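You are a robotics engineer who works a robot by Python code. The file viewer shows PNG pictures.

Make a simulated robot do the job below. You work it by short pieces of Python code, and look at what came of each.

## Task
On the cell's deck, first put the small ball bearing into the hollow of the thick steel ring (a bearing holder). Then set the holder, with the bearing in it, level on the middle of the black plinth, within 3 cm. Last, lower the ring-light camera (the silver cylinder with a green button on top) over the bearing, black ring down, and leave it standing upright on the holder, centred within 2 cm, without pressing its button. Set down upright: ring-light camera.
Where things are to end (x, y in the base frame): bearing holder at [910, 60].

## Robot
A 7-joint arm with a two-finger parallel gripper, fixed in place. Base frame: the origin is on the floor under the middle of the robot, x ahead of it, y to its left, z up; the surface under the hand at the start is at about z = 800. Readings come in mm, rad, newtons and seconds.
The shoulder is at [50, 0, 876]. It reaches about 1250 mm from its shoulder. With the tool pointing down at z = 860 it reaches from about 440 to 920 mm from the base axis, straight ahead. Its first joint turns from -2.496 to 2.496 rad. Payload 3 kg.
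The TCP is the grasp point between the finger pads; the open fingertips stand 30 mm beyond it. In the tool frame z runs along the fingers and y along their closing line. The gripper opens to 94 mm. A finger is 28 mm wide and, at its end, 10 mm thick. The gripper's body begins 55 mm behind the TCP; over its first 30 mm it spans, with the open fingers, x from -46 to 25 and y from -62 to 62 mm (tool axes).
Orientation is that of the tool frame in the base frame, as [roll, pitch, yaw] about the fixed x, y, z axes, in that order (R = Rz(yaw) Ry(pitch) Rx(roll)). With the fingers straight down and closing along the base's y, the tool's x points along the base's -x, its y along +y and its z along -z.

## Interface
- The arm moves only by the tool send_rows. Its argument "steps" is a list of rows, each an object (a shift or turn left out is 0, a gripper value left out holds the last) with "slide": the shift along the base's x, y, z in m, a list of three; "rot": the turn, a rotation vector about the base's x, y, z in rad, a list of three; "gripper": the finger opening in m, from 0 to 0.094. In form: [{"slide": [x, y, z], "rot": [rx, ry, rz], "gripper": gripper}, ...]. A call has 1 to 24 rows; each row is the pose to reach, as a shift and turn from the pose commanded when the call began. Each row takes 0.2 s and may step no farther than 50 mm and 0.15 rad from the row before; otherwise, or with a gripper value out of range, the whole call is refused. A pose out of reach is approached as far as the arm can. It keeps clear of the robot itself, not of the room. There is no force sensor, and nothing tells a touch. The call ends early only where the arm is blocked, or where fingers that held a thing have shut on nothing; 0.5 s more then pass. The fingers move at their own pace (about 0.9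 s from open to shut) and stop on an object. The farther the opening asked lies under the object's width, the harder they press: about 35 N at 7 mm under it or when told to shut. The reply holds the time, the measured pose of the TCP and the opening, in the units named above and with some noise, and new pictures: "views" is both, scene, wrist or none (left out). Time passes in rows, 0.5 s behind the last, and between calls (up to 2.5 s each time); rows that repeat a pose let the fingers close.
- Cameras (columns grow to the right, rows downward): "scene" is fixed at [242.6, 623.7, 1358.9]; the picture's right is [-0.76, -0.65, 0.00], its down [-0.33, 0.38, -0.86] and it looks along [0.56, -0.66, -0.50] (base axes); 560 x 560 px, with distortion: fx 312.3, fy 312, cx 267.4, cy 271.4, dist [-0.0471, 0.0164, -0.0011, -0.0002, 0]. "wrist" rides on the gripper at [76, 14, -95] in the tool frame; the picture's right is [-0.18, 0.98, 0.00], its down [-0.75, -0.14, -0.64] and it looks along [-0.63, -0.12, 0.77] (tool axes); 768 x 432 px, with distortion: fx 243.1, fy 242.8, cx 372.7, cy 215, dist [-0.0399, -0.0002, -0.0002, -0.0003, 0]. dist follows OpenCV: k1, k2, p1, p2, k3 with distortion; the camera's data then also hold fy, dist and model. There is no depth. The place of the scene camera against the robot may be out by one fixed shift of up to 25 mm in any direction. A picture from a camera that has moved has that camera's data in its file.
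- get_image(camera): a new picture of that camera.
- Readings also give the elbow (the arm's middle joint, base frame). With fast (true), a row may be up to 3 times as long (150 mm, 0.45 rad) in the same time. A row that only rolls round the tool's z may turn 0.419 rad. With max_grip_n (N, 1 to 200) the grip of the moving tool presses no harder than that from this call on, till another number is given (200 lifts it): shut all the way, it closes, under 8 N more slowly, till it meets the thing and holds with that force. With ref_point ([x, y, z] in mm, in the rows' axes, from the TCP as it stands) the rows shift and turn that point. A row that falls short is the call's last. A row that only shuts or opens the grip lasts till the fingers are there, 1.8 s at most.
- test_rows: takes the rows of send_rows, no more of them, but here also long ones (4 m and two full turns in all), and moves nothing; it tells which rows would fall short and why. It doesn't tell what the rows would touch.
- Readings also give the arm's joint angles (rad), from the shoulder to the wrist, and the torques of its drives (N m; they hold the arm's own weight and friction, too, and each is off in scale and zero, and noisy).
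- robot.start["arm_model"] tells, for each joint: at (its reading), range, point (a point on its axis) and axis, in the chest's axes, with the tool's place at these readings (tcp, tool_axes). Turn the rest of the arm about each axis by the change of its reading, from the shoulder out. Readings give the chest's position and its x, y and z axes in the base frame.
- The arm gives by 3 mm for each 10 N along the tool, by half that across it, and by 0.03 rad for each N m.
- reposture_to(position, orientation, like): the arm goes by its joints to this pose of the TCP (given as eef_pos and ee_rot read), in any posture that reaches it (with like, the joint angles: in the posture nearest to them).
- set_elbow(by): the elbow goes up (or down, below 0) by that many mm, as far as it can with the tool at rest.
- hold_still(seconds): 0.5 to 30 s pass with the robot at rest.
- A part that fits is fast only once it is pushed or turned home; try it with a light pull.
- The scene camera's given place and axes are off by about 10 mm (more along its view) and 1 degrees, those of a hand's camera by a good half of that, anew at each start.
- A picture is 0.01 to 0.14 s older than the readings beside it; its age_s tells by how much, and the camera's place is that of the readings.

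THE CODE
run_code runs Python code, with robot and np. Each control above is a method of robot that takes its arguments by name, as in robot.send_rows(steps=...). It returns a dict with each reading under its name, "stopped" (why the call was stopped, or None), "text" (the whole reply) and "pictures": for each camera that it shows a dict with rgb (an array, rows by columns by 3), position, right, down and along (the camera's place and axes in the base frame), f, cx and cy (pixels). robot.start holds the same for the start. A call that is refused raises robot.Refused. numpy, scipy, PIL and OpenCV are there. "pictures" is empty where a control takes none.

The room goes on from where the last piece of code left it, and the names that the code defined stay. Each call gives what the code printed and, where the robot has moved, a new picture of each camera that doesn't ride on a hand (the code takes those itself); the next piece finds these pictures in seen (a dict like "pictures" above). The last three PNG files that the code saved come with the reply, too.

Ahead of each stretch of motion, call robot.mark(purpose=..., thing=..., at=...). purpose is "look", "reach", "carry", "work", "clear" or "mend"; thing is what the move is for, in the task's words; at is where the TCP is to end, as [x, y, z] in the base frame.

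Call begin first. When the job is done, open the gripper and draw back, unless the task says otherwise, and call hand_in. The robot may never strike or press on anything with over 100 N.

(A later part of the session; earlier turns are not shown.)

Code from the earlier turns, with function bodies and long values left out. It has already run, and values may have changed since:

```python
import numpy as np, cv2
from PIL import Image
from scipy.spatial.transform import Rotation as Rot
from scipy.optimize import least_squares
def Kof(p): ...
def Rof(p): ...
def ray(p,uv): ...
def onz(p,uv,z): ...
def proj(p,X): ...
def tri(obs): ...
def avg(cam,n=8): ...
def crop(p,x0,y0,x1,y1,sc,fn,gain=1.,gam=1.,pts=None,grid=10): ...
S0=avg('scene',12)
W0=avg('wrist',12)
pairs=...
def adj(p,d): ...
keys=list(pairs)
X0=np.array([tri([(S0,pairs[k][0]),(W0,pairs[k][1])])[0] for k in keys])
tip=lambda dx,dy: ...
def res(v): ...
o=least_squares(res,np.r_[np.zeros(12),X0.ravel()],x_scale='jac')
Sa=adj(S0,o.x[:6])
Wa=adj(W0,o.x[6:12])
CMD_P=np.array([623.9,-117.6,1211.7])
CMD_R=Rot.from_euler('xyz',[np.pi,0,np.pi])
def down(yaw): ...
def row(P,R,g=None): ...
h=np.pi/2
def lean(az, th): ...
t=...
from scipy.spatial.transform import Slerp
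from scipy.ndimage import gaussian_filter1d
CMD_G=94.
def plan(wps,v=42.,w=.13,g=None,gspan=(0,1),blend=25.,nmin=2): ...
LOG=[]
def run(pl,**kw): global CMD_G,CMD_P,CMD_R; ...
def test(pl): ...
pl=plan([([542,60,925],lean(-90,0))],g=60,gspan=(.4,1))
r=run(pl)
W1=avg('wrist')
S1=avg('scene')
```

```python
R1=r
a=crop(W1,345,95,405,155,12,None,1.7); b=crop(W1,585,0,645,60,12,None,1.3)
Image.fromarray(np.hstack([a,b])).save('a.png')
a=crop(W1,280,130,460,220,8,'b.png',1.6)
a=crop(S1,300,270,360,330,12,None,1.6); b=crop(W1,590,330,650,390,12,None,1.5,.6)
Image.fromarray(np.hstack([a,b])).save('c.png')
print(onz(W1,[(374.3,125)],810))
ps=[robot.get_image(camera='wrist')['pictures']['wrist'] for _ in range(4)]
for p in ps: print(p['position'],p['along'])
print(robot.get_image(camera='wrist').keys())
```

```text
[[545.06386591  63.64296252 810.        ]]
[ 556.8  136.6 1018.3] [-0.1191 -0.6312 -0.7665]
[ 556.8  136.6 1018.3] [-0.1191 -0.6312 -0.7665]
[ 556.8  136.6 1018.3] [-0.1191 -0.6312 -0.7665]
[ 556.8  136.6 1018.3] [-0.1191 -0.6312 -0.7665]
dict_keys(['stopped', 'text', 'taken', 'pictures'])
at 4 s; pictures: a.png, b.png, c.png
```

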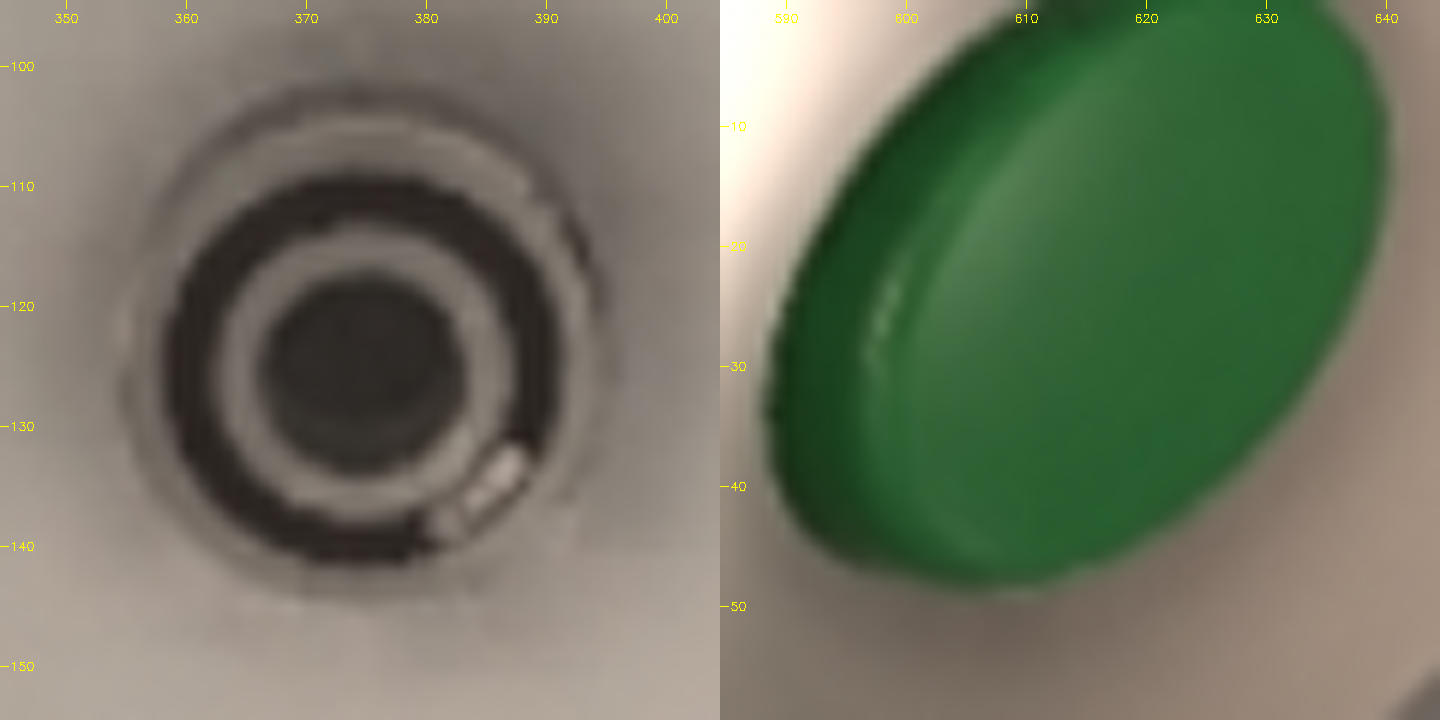

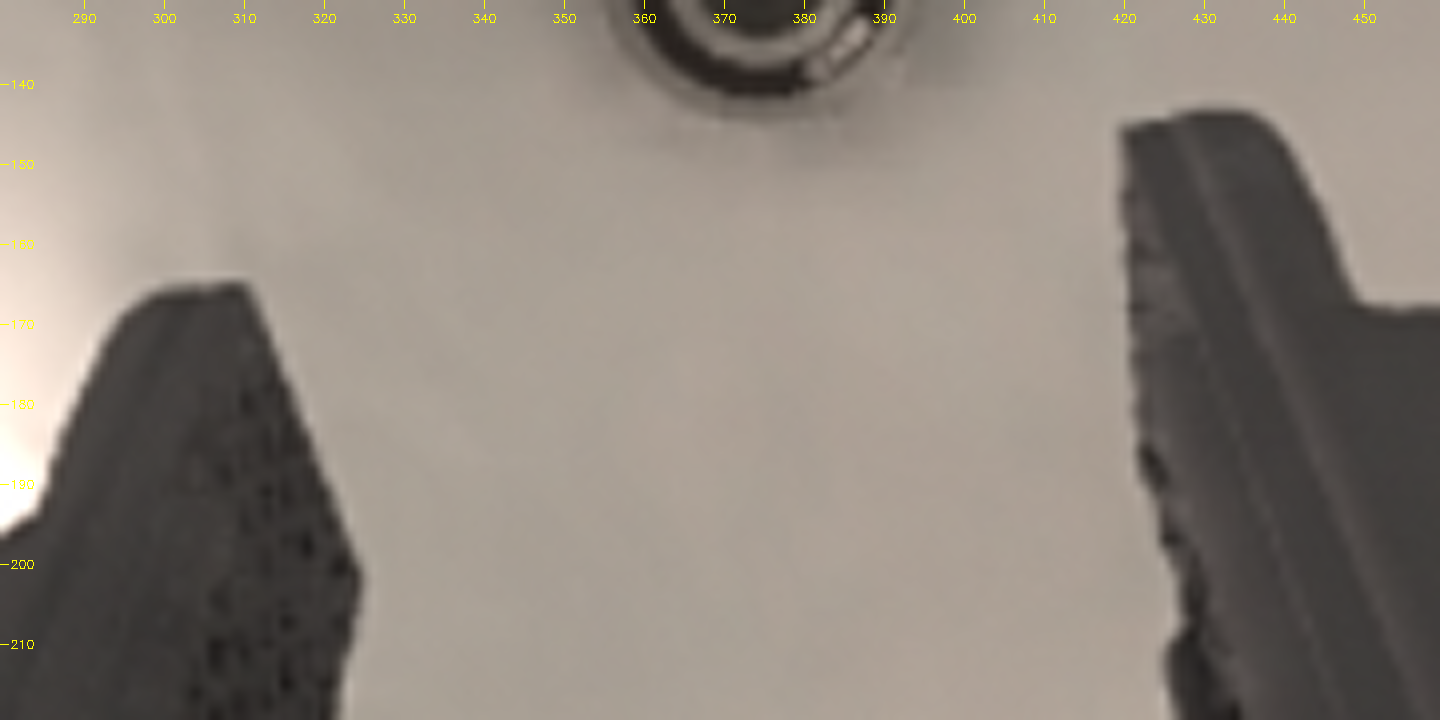

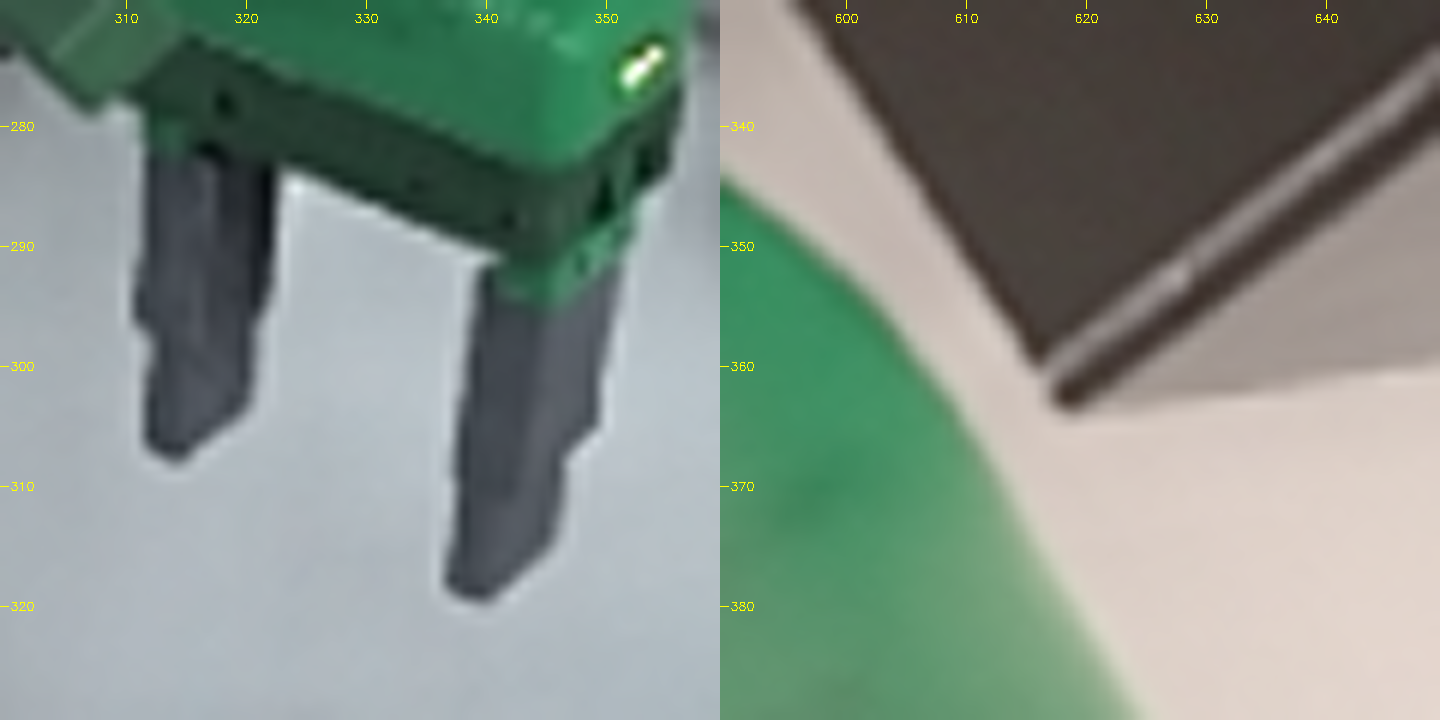

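```python
def Tof(r): return np.array(r['eef_pos'],float),Rot.from_euler('xyz',r['ee_rot']).as_matrix()
for rr,W in((robot.start,W0),(R1,W1)):
    p,R=Tof(rr); print((R.T@(W['position']-p)).round(2),Rot.from_matrix(R.T@Rof(W)).as_rotvec().round(4))
p,R=Tof(R1); MP=R.T@(W1['position']-p); MR=R.T@Rof(W1)
def tool_of(W):
    R=Rof(W)@MR.T; return np.array(W['position'])-R@MP,R
def adjW(W,d,e=np.zeros(6)):
    p,R=tool_of(W); p=p+e[:3]; R=Rot.from_rotvec(e[3:]).as_matrix()@R
    q=dict(W); q['position']=p+R@(MP+d[:3]); M=R@Rot.from_rotvec(d[3:6]).as_matrix()@MR
    q['right'],q['down'],q['along']=M.T; return q
def toolcam(d):
    q=dict(W0); q['position']=MP+d[:3]; q['right'],q['down'],q['along']=(Rot.from_rotvec(d[3:6]).as_matrix()@MR).T; return q
WV={'W0':W0,'W1':W1}
OBS={k:{'S':a,'W0':b} for k,(a,b) in pairs.items()}
OBS['button']['W1']=(618.3,23.3); OBS['pl_nearR_top']['W1']=(618.5,364)
OBS['bearing']={'S':(323.7,335.7),'W1':(374.7,125.7)}
# finger tip corners in the tool frame
FW=[((14,47,30),(451,140)),((14,-47,30),(283,169.5)),((-14,-47,30),(300.5,206)),((14,30,30),(419.3,145.2)),((14,-30,30),(310.3,164.7)),((-14,-30,30),(325,201.5))]
FS=[('W0',(-14,57,30),(331,175)),('W0',(14,57,30),(341.5,176.7)),('W0',(-14,-47,30),(351.8,168.5)),('W0',(14,-47,30),(361.5,169.8)),
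('W1',(14,30,30),(314.5,308.5)),('W1',(-14,30,30),(320.5,303.6)),('W1',(14,-30,30),(336.4,318.8)),('W1',(14,-40,30),(340,320.3)),('W1',(-14,-40,30),(346,315))]
def BA(verbose=True):
    global DS,DW,PT,SA,WA
    ks=list(OBS); ws=list(WV)
    X0=np.array([tri([((S0 if c=='S' else WV[c]),uv) for c,uv in OBS[k].items()])[0] for k in ks])
    def unpack(v): return v[:6],v[6:12],v[12],dict(zip(ws,v[13:13+6*len(ws)].reshape(-1,6))),dict(zip(ks,v[13+6*len(ws):].reshape(-1,3)))
    def res(v,show=False):
        ds,dw,fw,E,X=unpack(v); C={'S':adj(S0,ds)}; C.update({k:adjW(WV[k],dw,E[k]) for k in ws}); r=[]
        for k in ks:
            for c,uv in OBS[k].items():
                e=proj(C[c],X[k])[0]-uv; r+=list(e/(.7 if k[:2] in('pl','fl') else .4))
                if show and np.abs(e).max()>.8: print(k,c,e.round(1))
        r+=list(ds[:3]/15)+list(ds[3:]/.012)+list(dw[:3]/4)+list(dw[3:]/.007)+[fw/.07]
        for k in ws: r+=list(E[k][:3]/.4)+list(E[k][3:]/.0015)
        tc=toolcam(dw); sc=np.array([1+fw,1,1])
        for x,uv in FW:
            e=proj(tc,x*sc)[0]-uv; r+=list(e/.8)
            if show: print('FW',e.round(1))
        for k,x,uv in FS:
            p,R=tool_of(WV[k]); e=proj(C['S'],p+R@(x*sc))[0]-uv; r+=list(e/.6)
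            if show and np.abs(e).max()>.6: print('FS',k,x,e.round(1))
        T=np.array([X[k] for k in('pl_nearR_top','pl_nearL_top','pl_farL_top','pl_farR_top')]); r+=list((T[:,2]-T[:,2].mean())/.7)+[(X['fl_nearL'][2]-X['fl_nearR'][2])/.7]
        r+=[(T[0,0]-T[1,0]),(T[2,0]-T[3,0]),(T[1,1]-T[2,1]),(T[0,1]-T[3,1])]
        return np.array(r)
    o=least_squares(res,np.r_[np.zeros(13+6*len(ws)),X0.ravel()],x_scale='jac',loss='soft_l1',f_scale=2)
    DS,DW,fw,E,PT=unpack(o.x); SA=adj(S0,DS); WA={k:adjW(WV[k],DW,E[k]) for k in ws}
    sd=unpack(np.sqrt(np.diag(np.linalg.inv(o.jac.T@o.jac))))
    if verbose:
        res(o.x,True); print('cost',o.cost,'fw',fw); print('DS',DS.round(4)); print('DW',DW.round(4),sd[1].round(4))
        for k in ks: print(k,PT[k].round(1),sd[4][k].round(1))
np.set_printoptions(suppress=True)
BA()
z=PT['bearing'][2]
print(onz(WA['W1'],[(354.3,125),(395,125),(374.7,104),(374.7,144.5)],z))
```

```text
[ 74.07  15.16 -94.43] [-0.5049 -0.6101  1.6787]
[ 76.58  15.96 -95.57] [-0.5041 -0.6116  1.6782]
FW [-0.1  0.1]
FW [-0.2 -0.3]
FW [-0.4 -0.1]
FW [-0.7  0.3]
FW [ 0.8 -0.6]
FW [0.6 0.5]
cost 7.756192180661079 fw -0.037802566600893185
DS [ 11.3428 -10.5354  -8.0987  -0.0038  -0.0017   0.0092]
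DW [-5.3851 -0.4873  2.9346 -0.0048  0.0015 -0.0044] [0.5652 0.5976 0.5495 0.0032 0.0028 0.0026]
button [656.1 113.8 896.2] [1.  0.6 1.4]
holder [ 556.1 -258.5  813.9] [1.2 1.7 2.5]
pl_nearR_top [ 811.9 -266.   914.5] [1.5 2.7 1.9]
pl_nearL_top [812.1 390.4 914.5] [1.6 1.7 1.9]
pl_farL_top [994.3 391.  914.7] [2.6 1.9 2. ]
pl_farR_top [ 994.2 -266.3  914.6] [2.6 2.7 2. ]
fl_nearL [789.6 391.4 798. ] [2.2 1.9 2.6]
fl_nearR [ 789.2 -267.7  798. ] [2.4 2.8 2.7]
bearing [546.3  58.8 809.9] [0.6 1.  2.1]
[[529.51137558  62.73143313 809.90677579]
 [563.26414156  56.21529843 809.90677579]
 [549.49479825  76.11774783 809.90677579]
 [543.2446394   42.33642659 809.90677579]]
at 4 s; pictures: none, as the robot has not moved
```

```python
MP=np.array([76.,14,-95]); BA()
def toolA(Wa):
    R=Rof(Wa)@(Rot.from_rotvec(DW[3:]).as_matrix()@MR).T; return Wa['position']-R@(MP+DW[:3]),R
print(toolA(WA['W1'])[0],tool_of(W1)[0],toolA(WA['W0'])[0],tool_of(W0)[0],CMD_P)
def circ(c,r,n=48):
    a=np.linspace(0,2*np.pi,n,endpoint=False); return np.array(c)+np.c_[r*np.cos(a),r*np.sin(a),0*a]
B=PT['bearing'];H=PT['holder']
a=crop(S0,309,322,339,352,24,None,1.5,pts=proj(SA,np.r_[circ(B,17.5),circ(B-[0,0,11],17.5)]))
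b=crop(S0,359,270,389,300,24,None,1.5,pts=proj(SA,np.r_[circ(H,35),circ(H-[0,0,16],35),circ(H,19)]))
Image.fromarray(np.hstack([a,b])).save('a.png')
crop(W0,250,10,310,70,14,'b.png',1.6,pts=proj(WA['W0'],np.r_[circ(H,35),circ(H,19)]))
```

```text
FW [-0.  0.]
FW [-0.2 -0.2]
FW [-0.3 -0.1]
FW [-0.7  0.3]
FW [ 0.7 -0.5]
FW [0.7 0.4]
cost 7.369581217395572 fw -0.03837769614718077
DS [ 12.8998 -10.9033  -9.7347  -0.0042  -0.0052   0.0077]
DW [-4.3767  1.7095  2.7455 -0.0037 -0.0026 -0.003 ] [0.5639 0.5932 0.5452 0.0032 0.0028 0.0026]
button [656.8 114.5 898. ] [1.  0.6 1.4]
holder [ 557.  -256.6  815.5] [1.2 1.7 2.5]
pl_nearR_top [ 812.4 -264.5  916.6] [1.5 2.7 1.9]
pl_nearL_top [812.6 389.9 916.6] [1.6 1.7 1.9]
pl_farL_top [994.5 390.5 916.9] [2.6 1.8 2. ]
pl_farR_top [ 994.4 -265.   916.8] [2.6 2.7 2. ]
fl_nearL [790.7 390.9 800.2] [2.2 1.9 2.6]
fl_nearR [ 789.7 -266.3  800.3] [2.4 2.8 2.6]
bearing [548.2  59.2 810.8] [0.6 1.  2.1]
[543.09166626  60.58435631 923.32545882] [543.06178028  60.569966   923.28581554] [ 625.81028921 -116.30221492 1211.12367273] [ 625.79637391 -116.29032009 1211.08655458] [542.  60. 925.]
at 4 s; pictures: a.png, b.png
```

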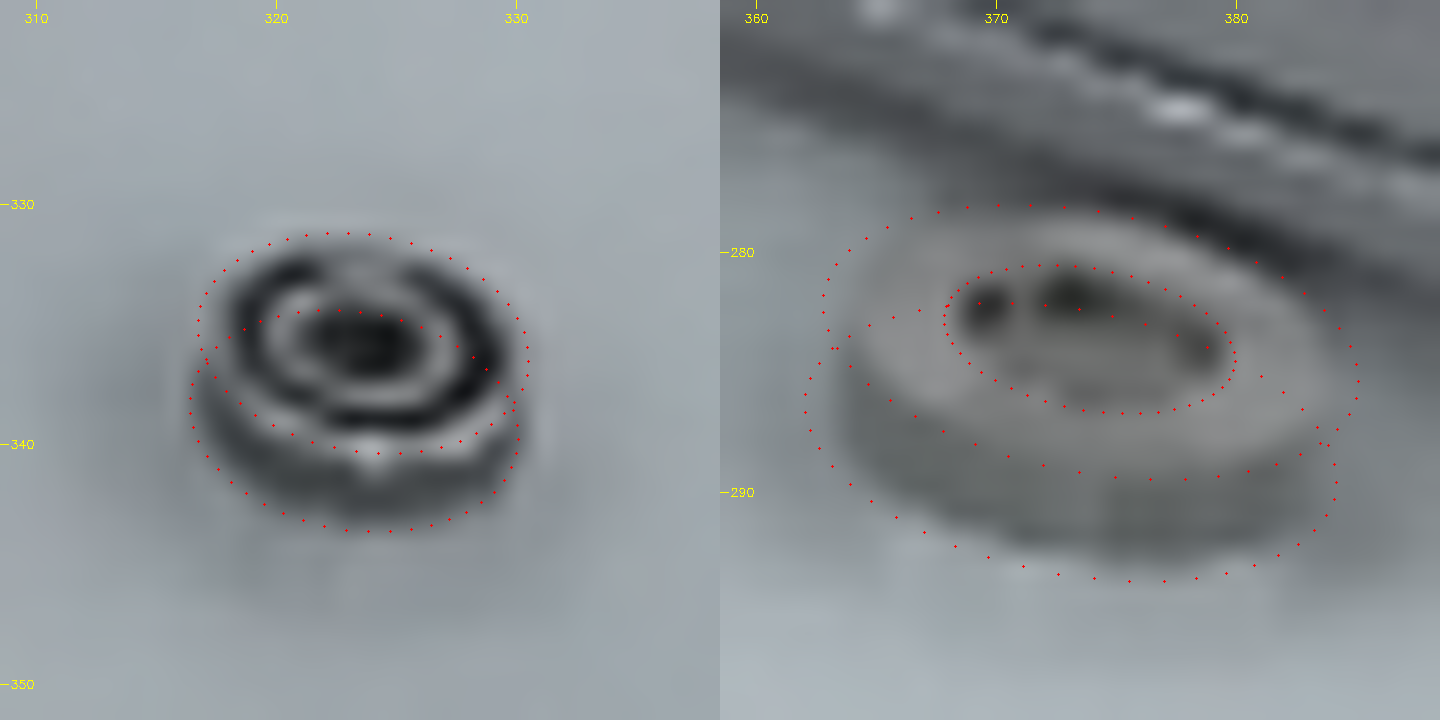

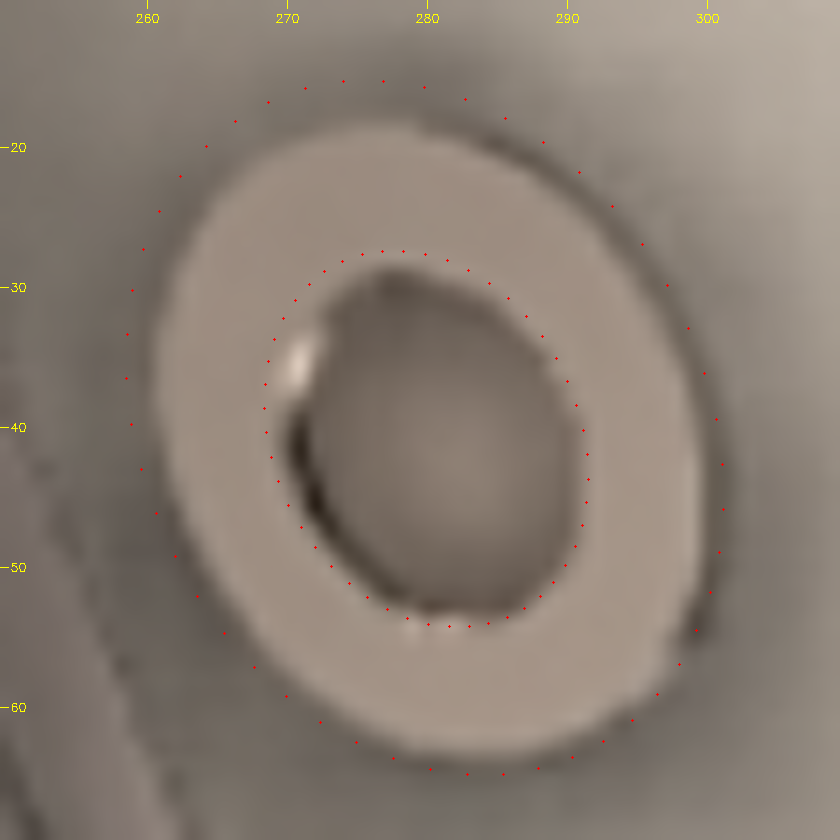

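```python
robot.mark(purpose='reach',thing='small ball bearing',at=[547,59,836])
R2=run(plan([([547.0,58.6,856],lean(-90,0))],g=50,v=35))
W2=avg('wrist');S2=avg('scene')
Wa=adjW(W2,DW); print(tool_of(W2)[0])
crop(W2,300,100,440,210,9,'a.png',1.7,pts=proj(Wa,np.r_[circ(B,17.5),[B]]))
```

```text
t 4.8 stopped None pos [547.9, 59.1, 853.8] cmd [547.   58.6 856. ] roterr [-0.001  -0.0006  0.0022] g 50.2 
 q [-0.016, 0.162, -0.227, 0.525, 0.712, 0.211, 1.203] tau [-0.41, -17.74, 2.08, -3.88, 0.17, 0.01, 0.06]
[547.95541158  59.80663695 854.14884883]
at 5 s; pictures: scene, a.png
```

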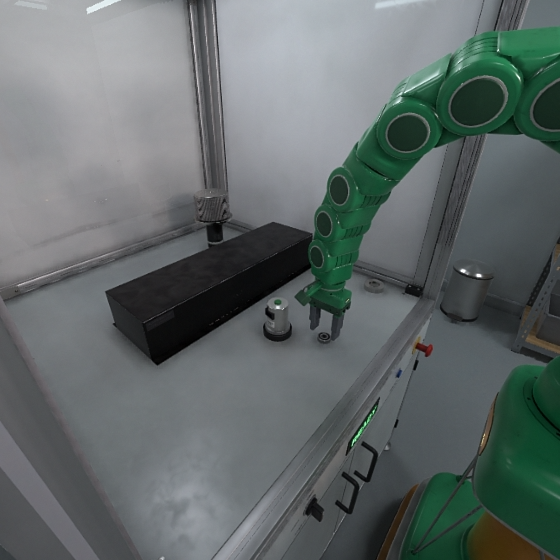

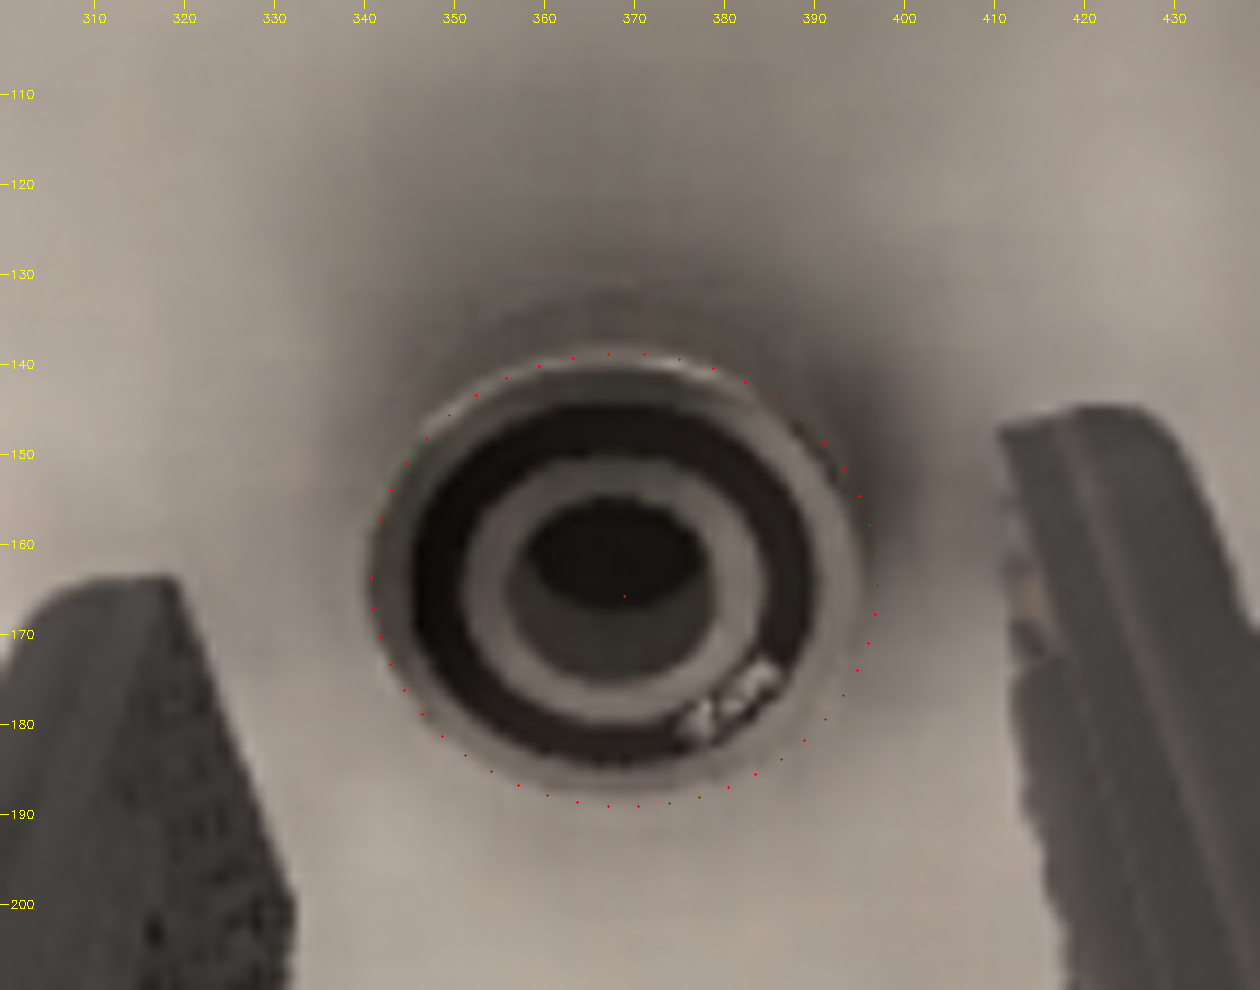

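```python
from scipy.ndimage import map_coordinates
def edges(p,c,r,sign,dr=1.5,angs=None,n=72,thr=3,ax=None):
    g=p['rgb'].mean(2); out=[]
    for a in (np.linspace(0,2*np.pi,n,endpoint=False) if angs is None else np.radians(angs)):
        rs=np.linspace(r-dr,r+dr,61); X=np.array(c)+np.outer(rs,[np.cos(a),np.sin(a),0]); uv=proj(p,X)
        v=map_coordinates(g,[uv[:,1],uv[:,0]],order=3); d=gaussian_filter1d(v,3,order=1,mode='nearest')/np.linalg.norm(uv[1]-uv[0])
        d=d*sign if sign else np.abs(d); i=d.argmax()
        if 4<i<56 and d[i]>thr: out.append(uv[i])
    return np.array(out)
def fitc(p,uv,z):
    X=onz(p,uv,z)[:,:2]; c=X.mean(0)
    o=least_squares(lambda v:np.linalg.norm(X-v[:2],axis=1)-v[2],[*c,np.linalg.norm(X-c,axis=1).mean()],loss='soft_l1',f_scale=.1)
    return np.r_[o.x,np.median(np.abs(o.fun)),len(X)].round(2)
for nm,Wx in(('W1',adjW(W1,DW)),('W2',adjW(W2,DW))):
    for r0,sg in((14,1),(10.5,-1),(7.4,1)):
        c=B if nm=='W1' else onz(Wx,[(367.7,165.5)],B[2])[0]
        e=edges(Wx,c,r0,sg)
        print(nm,r0,[fitc(Wx,e,z).tolist() for z in(808,811,814)])
        if r0==14:
            f=fitc(Wx,e,811); OBS['bearing'][nm]=tuple(proj(Wx,[f[0],f[1],811])[0])
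WV['W2']=W2
FW+=[((14,25,30),(410.3,147.2)),((14,-25,30),(319,163.5)),((-14,-25,30),(332.7,200))]
BA(); print(toolA(WA['W2']))
B=PT['bearing']
crop(W2,330,120,410,200,12,'a.png',2,pts=proj(WA['W2'],np.r_[circ(B,17.5),circ(B-[0,0,11],17.5),circ(B-[0,0,11],7.4),[B]]))
crop(W2,0,0,768,432,2,'b.png',1.5,grid=50)
```

```text
W1 14 [[548.05, 57.93, 14.34, 0.12, 72.0], [548.2, 59.0, 14.13, 0.12, 72.0], [548.35, 60.08, 13.92, 0.12, 72.0]]
W1 10.5 [[548.03, 58.05, 10.49, 0.16, 72.0], [548.18, 59.12, 10.34, 0.16, 72.0], [548.33, 60.19, 10.19, 0.16, 72.0]]
W1 7.4 [[548.01, 57.97, 7.45, 0.09, 72.0], [548.16, 59.04, 7.34, 0.09, 72.0], [548.31, 60.11, 7.23, 0.09, 72.0]]
W2 14 [[547.07, 57.93, 14.47, 0.09, 72.0], [547.42, 59.52, 14.16, 0.09, 72.0], [547.77, 61.11, 13.85, 0.09, 72.0]]
W2 10.5 [[547.06, 58.05, 10.6, 0.1, 72.0], [547.41, 59.64, 10.37, 0.1, 72.0], [547.76, 61.23, 10.14, 0.1, 72.0]]
W2 7.4 [[547.04, 58.0, 7.48, 0.11, 72.0], [547.39, 59.59, 7.32, 0.1, 72.0], [547.74, 61.18, 7.16, 0.1, 72.0]]
FW [0.1 0.1]
FW [-0.3 -0. ]
FW [-0.5 -0.3]
FW [-0.6  0.4]
FW [ 0.7 -0.3]
FW [0.5 0.2]
FW [-1. -0.]
FW [ 0.5 -0.7]
FW [0.4 0.5]
cost 10.059743226429465 fw -0.04952109055055529
DS [ 13.3777 -10.7552  -9.4357  -0.0043  -0.0039   0.0075]
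DW [-4.7007  1.7696  2.9154 -0.0031 -0.0015 -0.0027] [0.535  0.5499 0.5135 0.003  0.0027 0.0026]
button [656.7 114.3 897.5] [1.  0.6 1.4]
holder [ 556.7 -256.7  815.4] [1.1 1.7 2.5]
pl_nearR_top [ 812.4 -265.1  915.7] [1.5 2.7 1.8]
pl_nearL_top [812.7 389.8 915.8] [1.6 1.7 1.8]
pl_farL_top [994.6 390.3 916.1] [2.6 1.8 1.9]
pl_farR_top [ 994.5 -265.5  915.9] [2.6 2.7 1.9]
fl_nearL [790.7 390.7 799.6] [2.2 1.8 2.6]
fl_nearR [ 789.6 -266.7  799.6] [2.4 2.8 2.6]
bearing [547.7  59.1 810.7] [0.4 0.9 1.8]
(array([548.21939015,  59.66995186, 854.19098847]), array([[-0.0041785 ,  0.99998998,  0.00160521],
       [ 0.99998993,  0.00417585,  0.00164657],
       [ 0.00163985,  0.00161207, -0.99999736]]))
at 5 s; pictures: a.png, b.png
```

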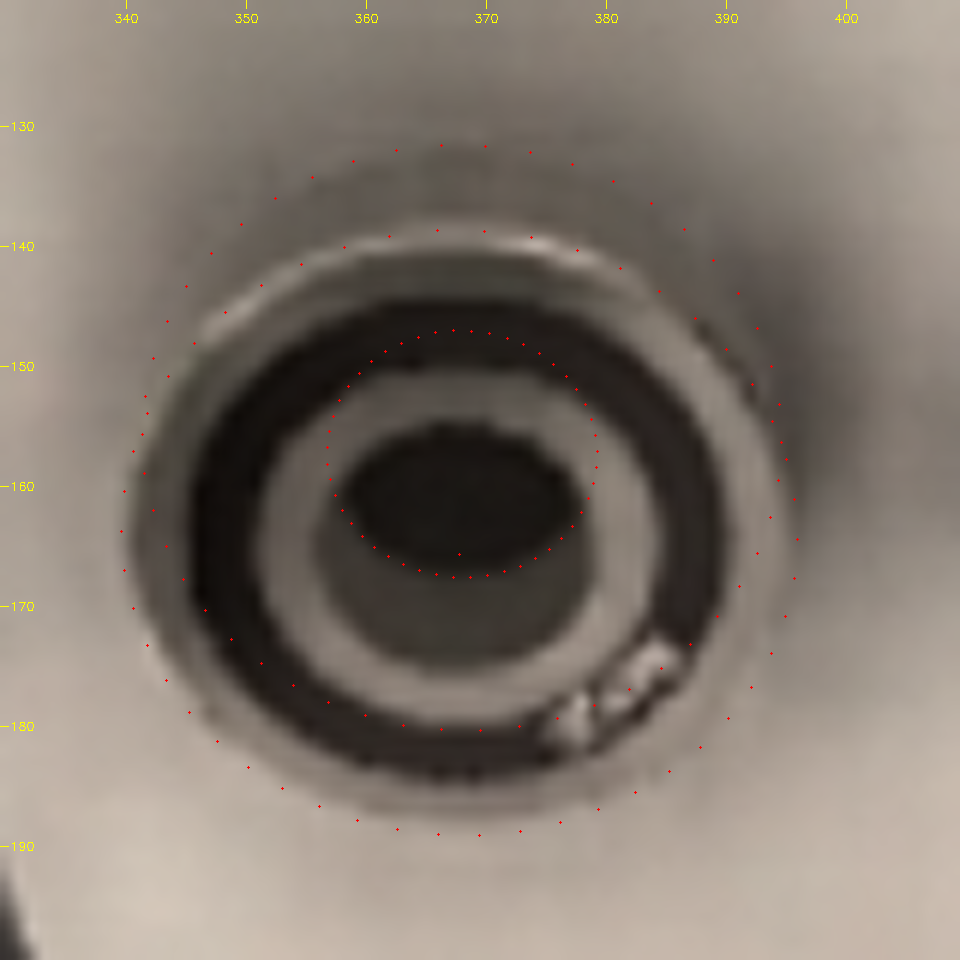

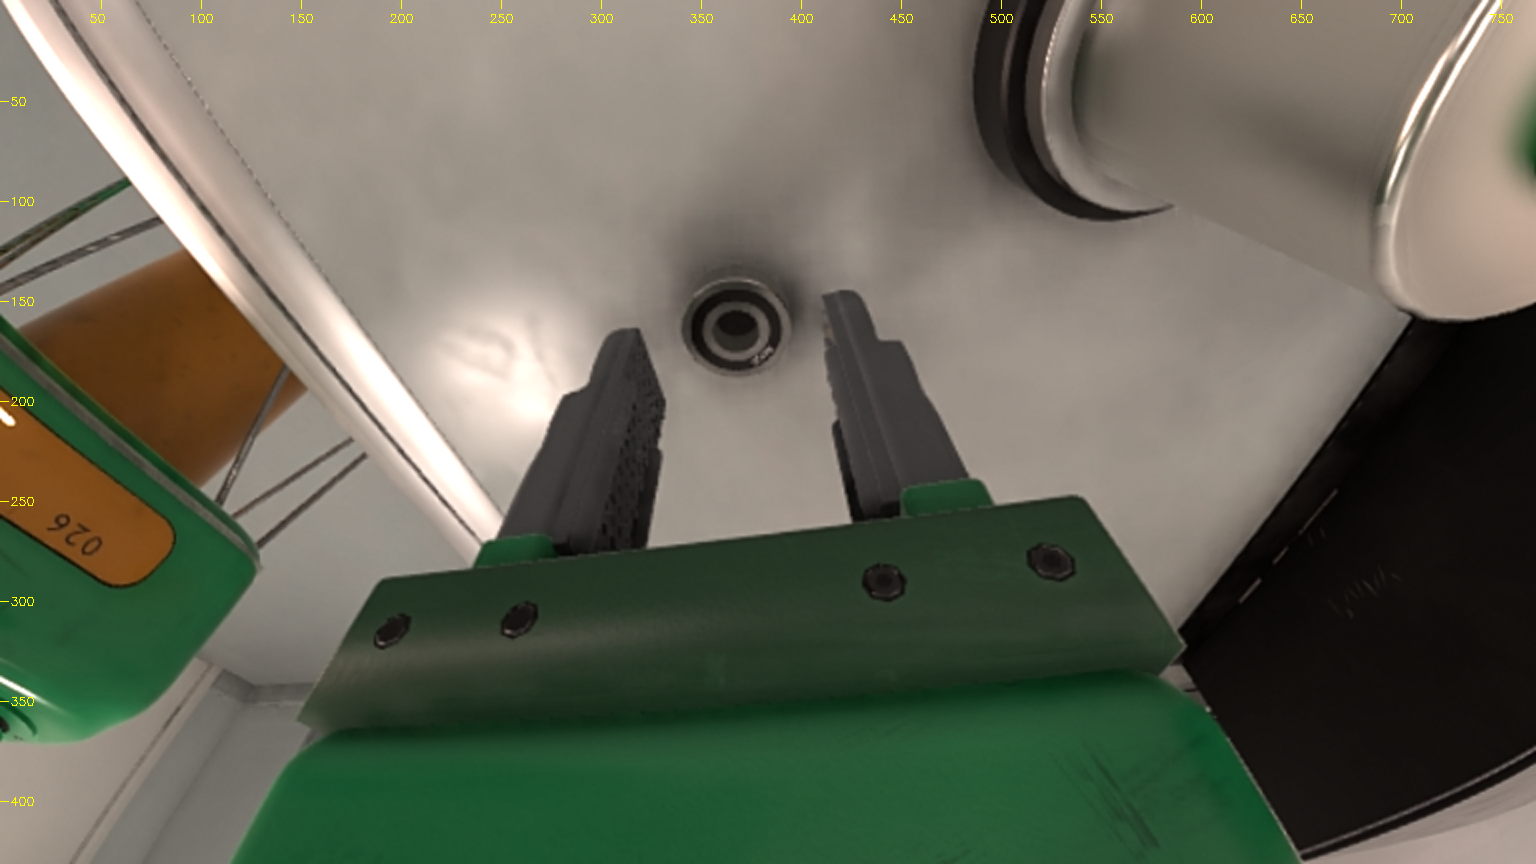

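```python
robot.mark(purpose='reach',thing='small ball bearing',at=[546.4,58.3,837])
P=[546.4,58.3,837.0]; Rb=lean(-90,0)
pl=plan([(P,Rb)],v=20)+[(np.array(P),Rb,None),(np.array(P),Rb,0.)]
R3=run(pl,max_grip_n=20)
W3=avg('wrist'); Wa=adjW(W3,DW); print(tool_of(W3)[0])
e=edges(Wa,B,14.1,1,dr=2); print([fitc(Wa,e,z) for z in(809,811,813)])
crop(W3,300,120,440,230,9,'a.png',2,pts=e)
```

```text
t 6.7 stopped None pos [545.7, 59.3, 835.2] cmd [546.4  58.3 837. ] roterr [-0.001  -0.0006  0.0022] g 33.9 
 q [-0.026, 0.175, -0.213, 0.529, 0.714, 0.192, 1.192] tau [1.17, -15.77, 1.13, -0.41, -0.14, 0.28, -0.01]
[548.47419217  60.38915567 833.79177814]
[array([548.52,  59.34,  14.25,   0.07,  71.  ]), array([548.78,  60.58,  14.01,   0.07,  71.  ]), array([549.04,  61.82,  13.77,   0.07,  71.  ])]
at 7 s; pictures: scene, a.png
```

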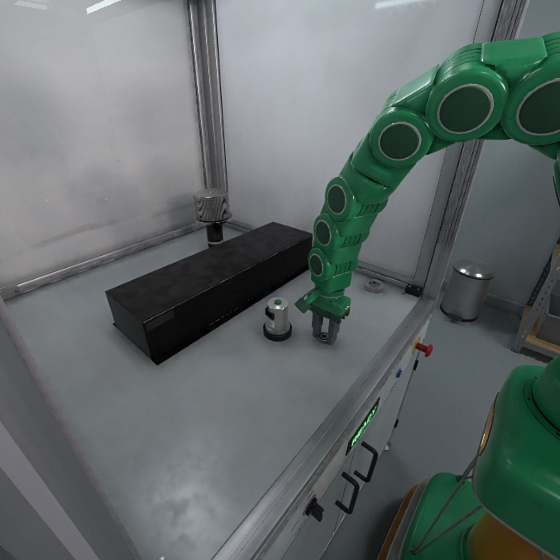

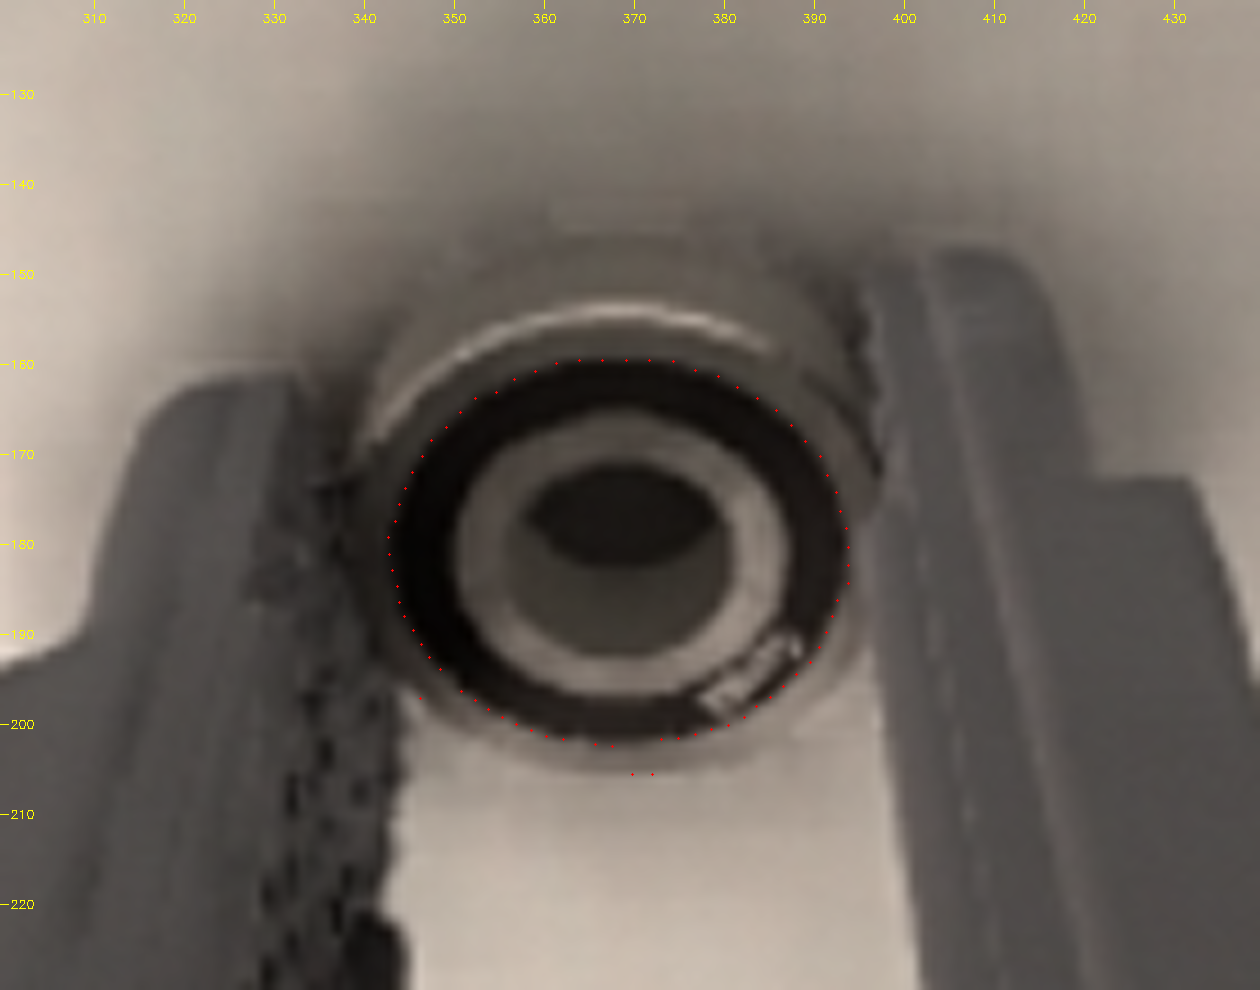

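```python
def line(y,z,x0=450,x1=1000): return np.c_[np.linspace(x0,x1,60),np.full(60,y),np.full(60,z)]
pts=np.r_[line(-312,800),line(-312,820),line(-335,820),line(-335,840)]
crop(W0,200,0,320,140,7,'a.png',1.8,pts=proj(WA['W0'],pts))
crop(S0,340,230,460,320,11,'b.png',1.5,pts=proj(SA,pts))
crop(S0,170,150,260,250,10,'c.png',1.4)
print(onz(SA,[(350,268.5),(404,289)],800))
```

```text
[[ 675.67924575 -322.41626932  800.        ]
 [ 476.18594598 -315.03559441  800.        ]]
at 7 s; pictures: a.png, b.png, c.png
```

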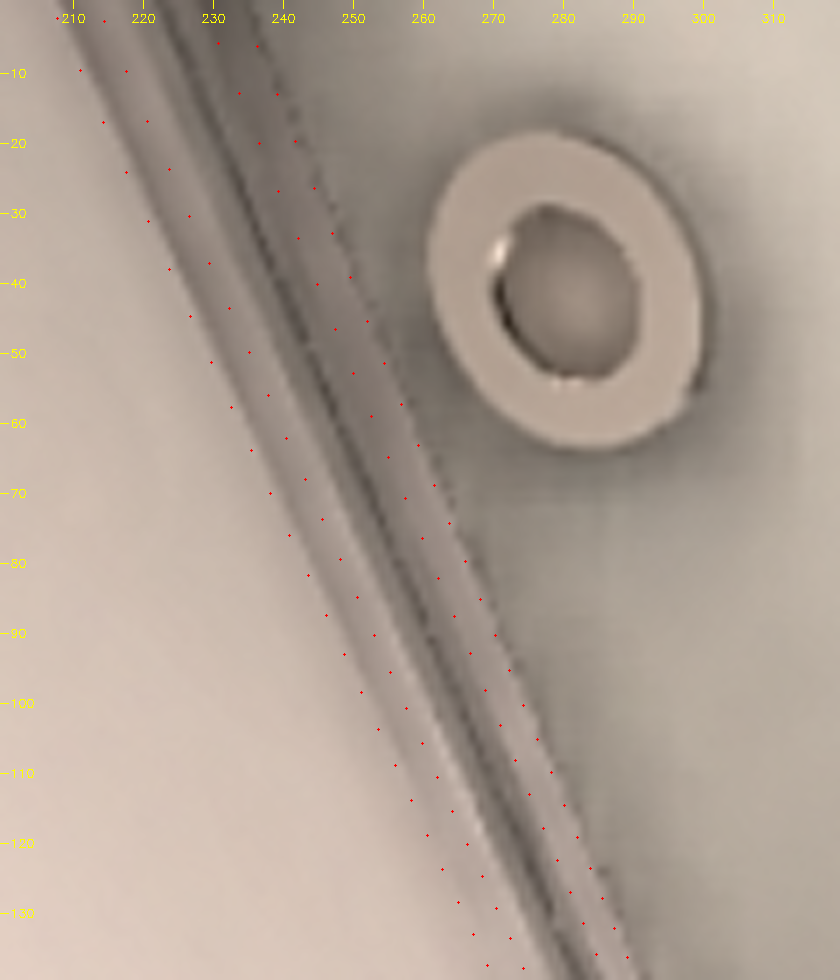

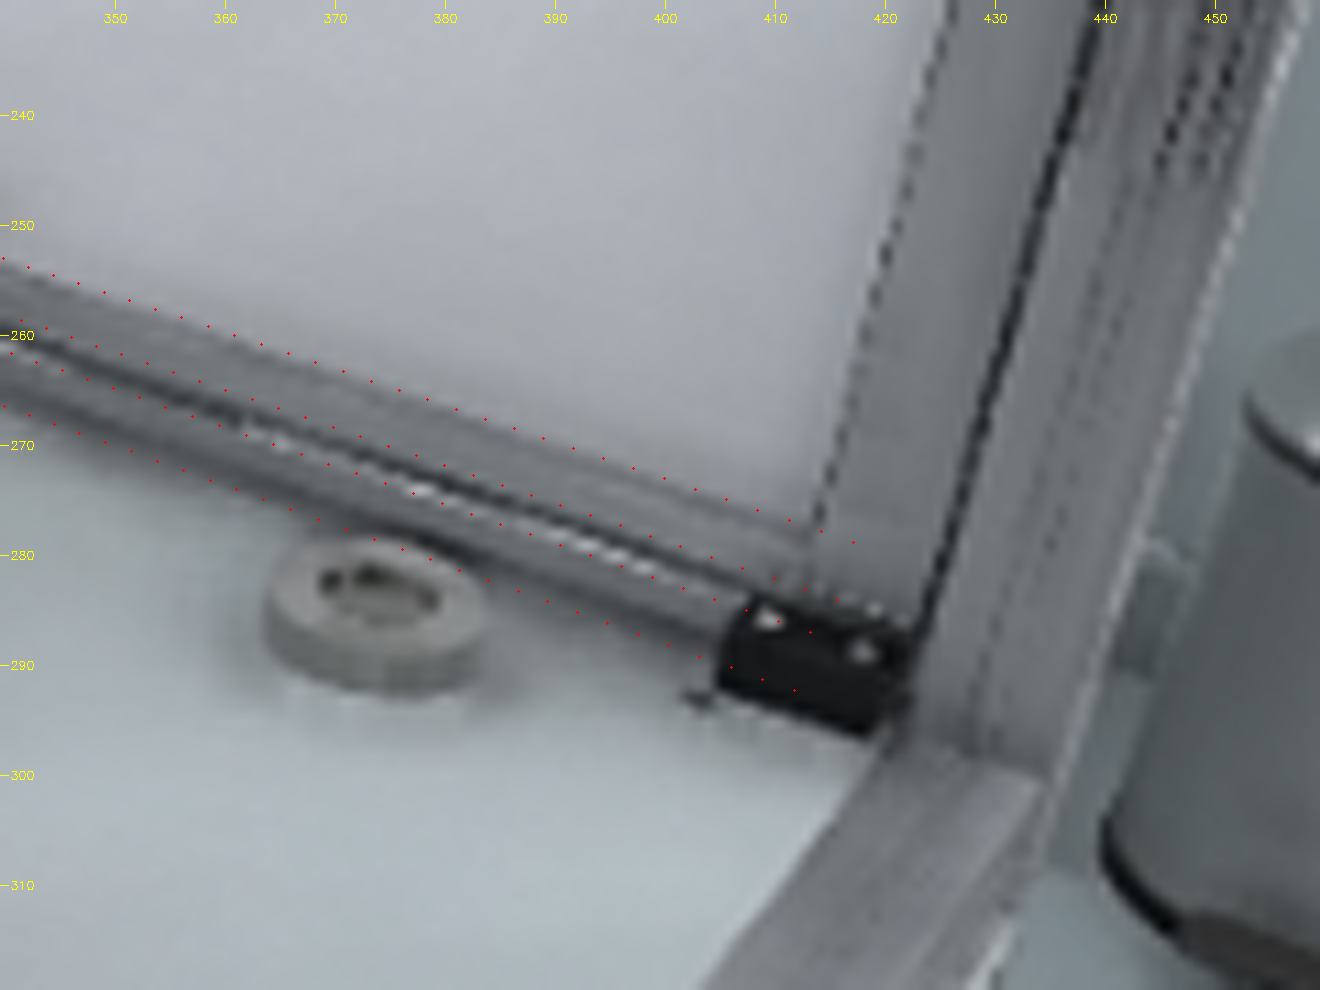

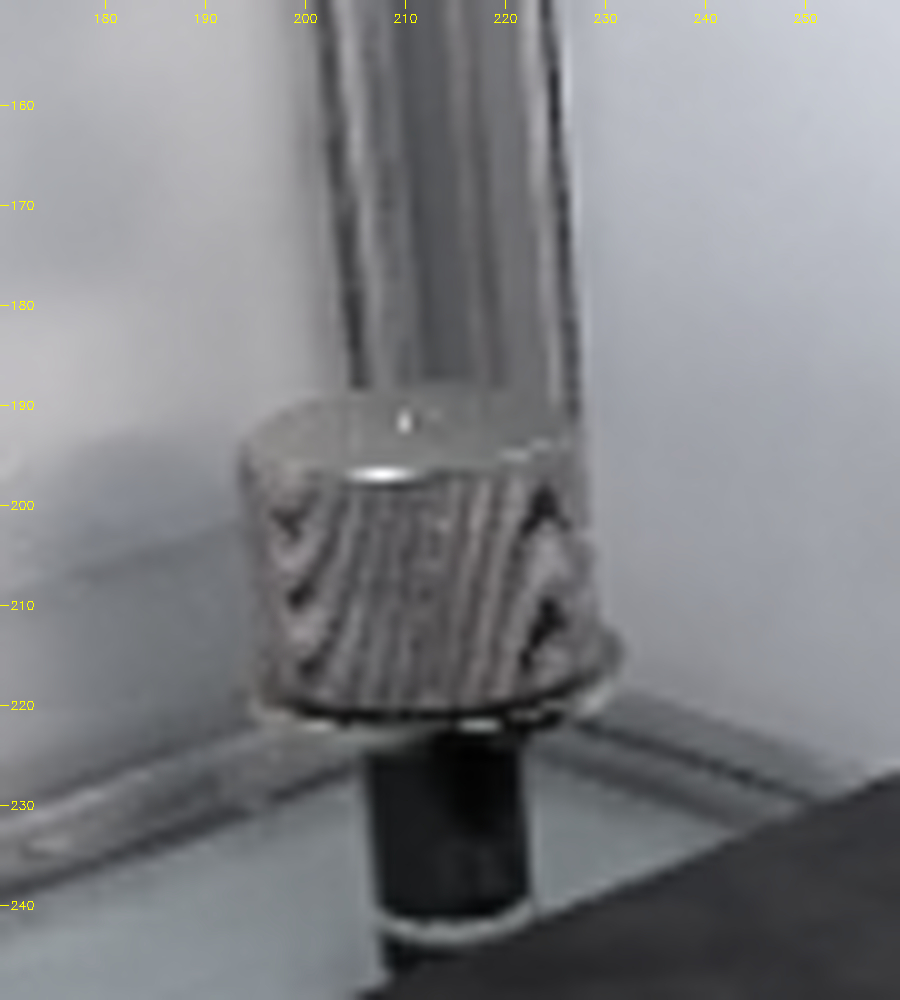

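```python
AM=robot.start['arm_model']
def fk(q):
    pts=np.array(AM['point']+[AM['tcp']],float); ax=np.array(AM['axis'],float)
    for i in range(7):
        R=Rot.from_rotvec(ax[i]*(q[i]-AM['at'][i])); pts[i+1:]=pts[i]+R.apply(pts[i+1:]-pts[i])
        if i<6: ax[i+1:]=R.apply(ax[i+1:])
    return (pts+[0,0,960.5]).round(0)
print(fk(R3['joint angles']),R3['elbow'])
pl=plan([([546.4,56,885],Rb),([555,-225,935],Rb)],v=38)
test(pl)
robot.mark(purpose='carry',thing='small ball bearing',at=[556,-257,847])
R4=run(pl); print(fk(R4['joint angles']),R4['elbow'])
W4=avg('wrist');S4=avg('scene'); Wa=adjW(W4,DW); H=PT['holder']
crop(W4,310,90,440,220,8,'a.png',2,pts=proj(Wa,np.r_[circ(H,32),circ(H,18)]))
crop(W4,0,0,768,432,2,'b.png',1.5,grid=50)
crop(S4,310,80,510,310,5,'c.png',1.3,grid=20)
```

```text
[[  50.    0.  876.]
 [  82.    1. 1121.]
 [ 164.    4. 1262.]
 [ 397.  130. 1430.]
 [ 439.  113. 1361.]
 [ 436.  115. 1152.]
 [ 436.  115. 1092.]
 [ 436.  115.  957.]] [425.0, 107.2, 1311.1]
11 every row is in reach
t 9.4 stopped None pos [553.4, -227.7, 932.7] cmd [ 555. -225.  935.] roterr [-0.      0.0006  0.0032] g 33.8 
 q [0.552, 0.155, -0.175, 0.454, 0.41, 0.291, 0.908] tau [0.04, -20.36, 1.9, -5.48, 0.08, 0.04, 0.09]
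[[  50.    0.  876.]
 [  77.  -17. 1121.]
 [ 140.  -54. 1267.]
 [ 388.  -90. 1456.]
 [ 438. -129. 1403.]
 [ 484. -165. 1202.]
 [ 484. -165. 1142.]
 [ 485. -165. 1007.]] [408.0, -115.4, 1371.2]
at 9 s; pictures: scene, a.png, b.png, c.png
```

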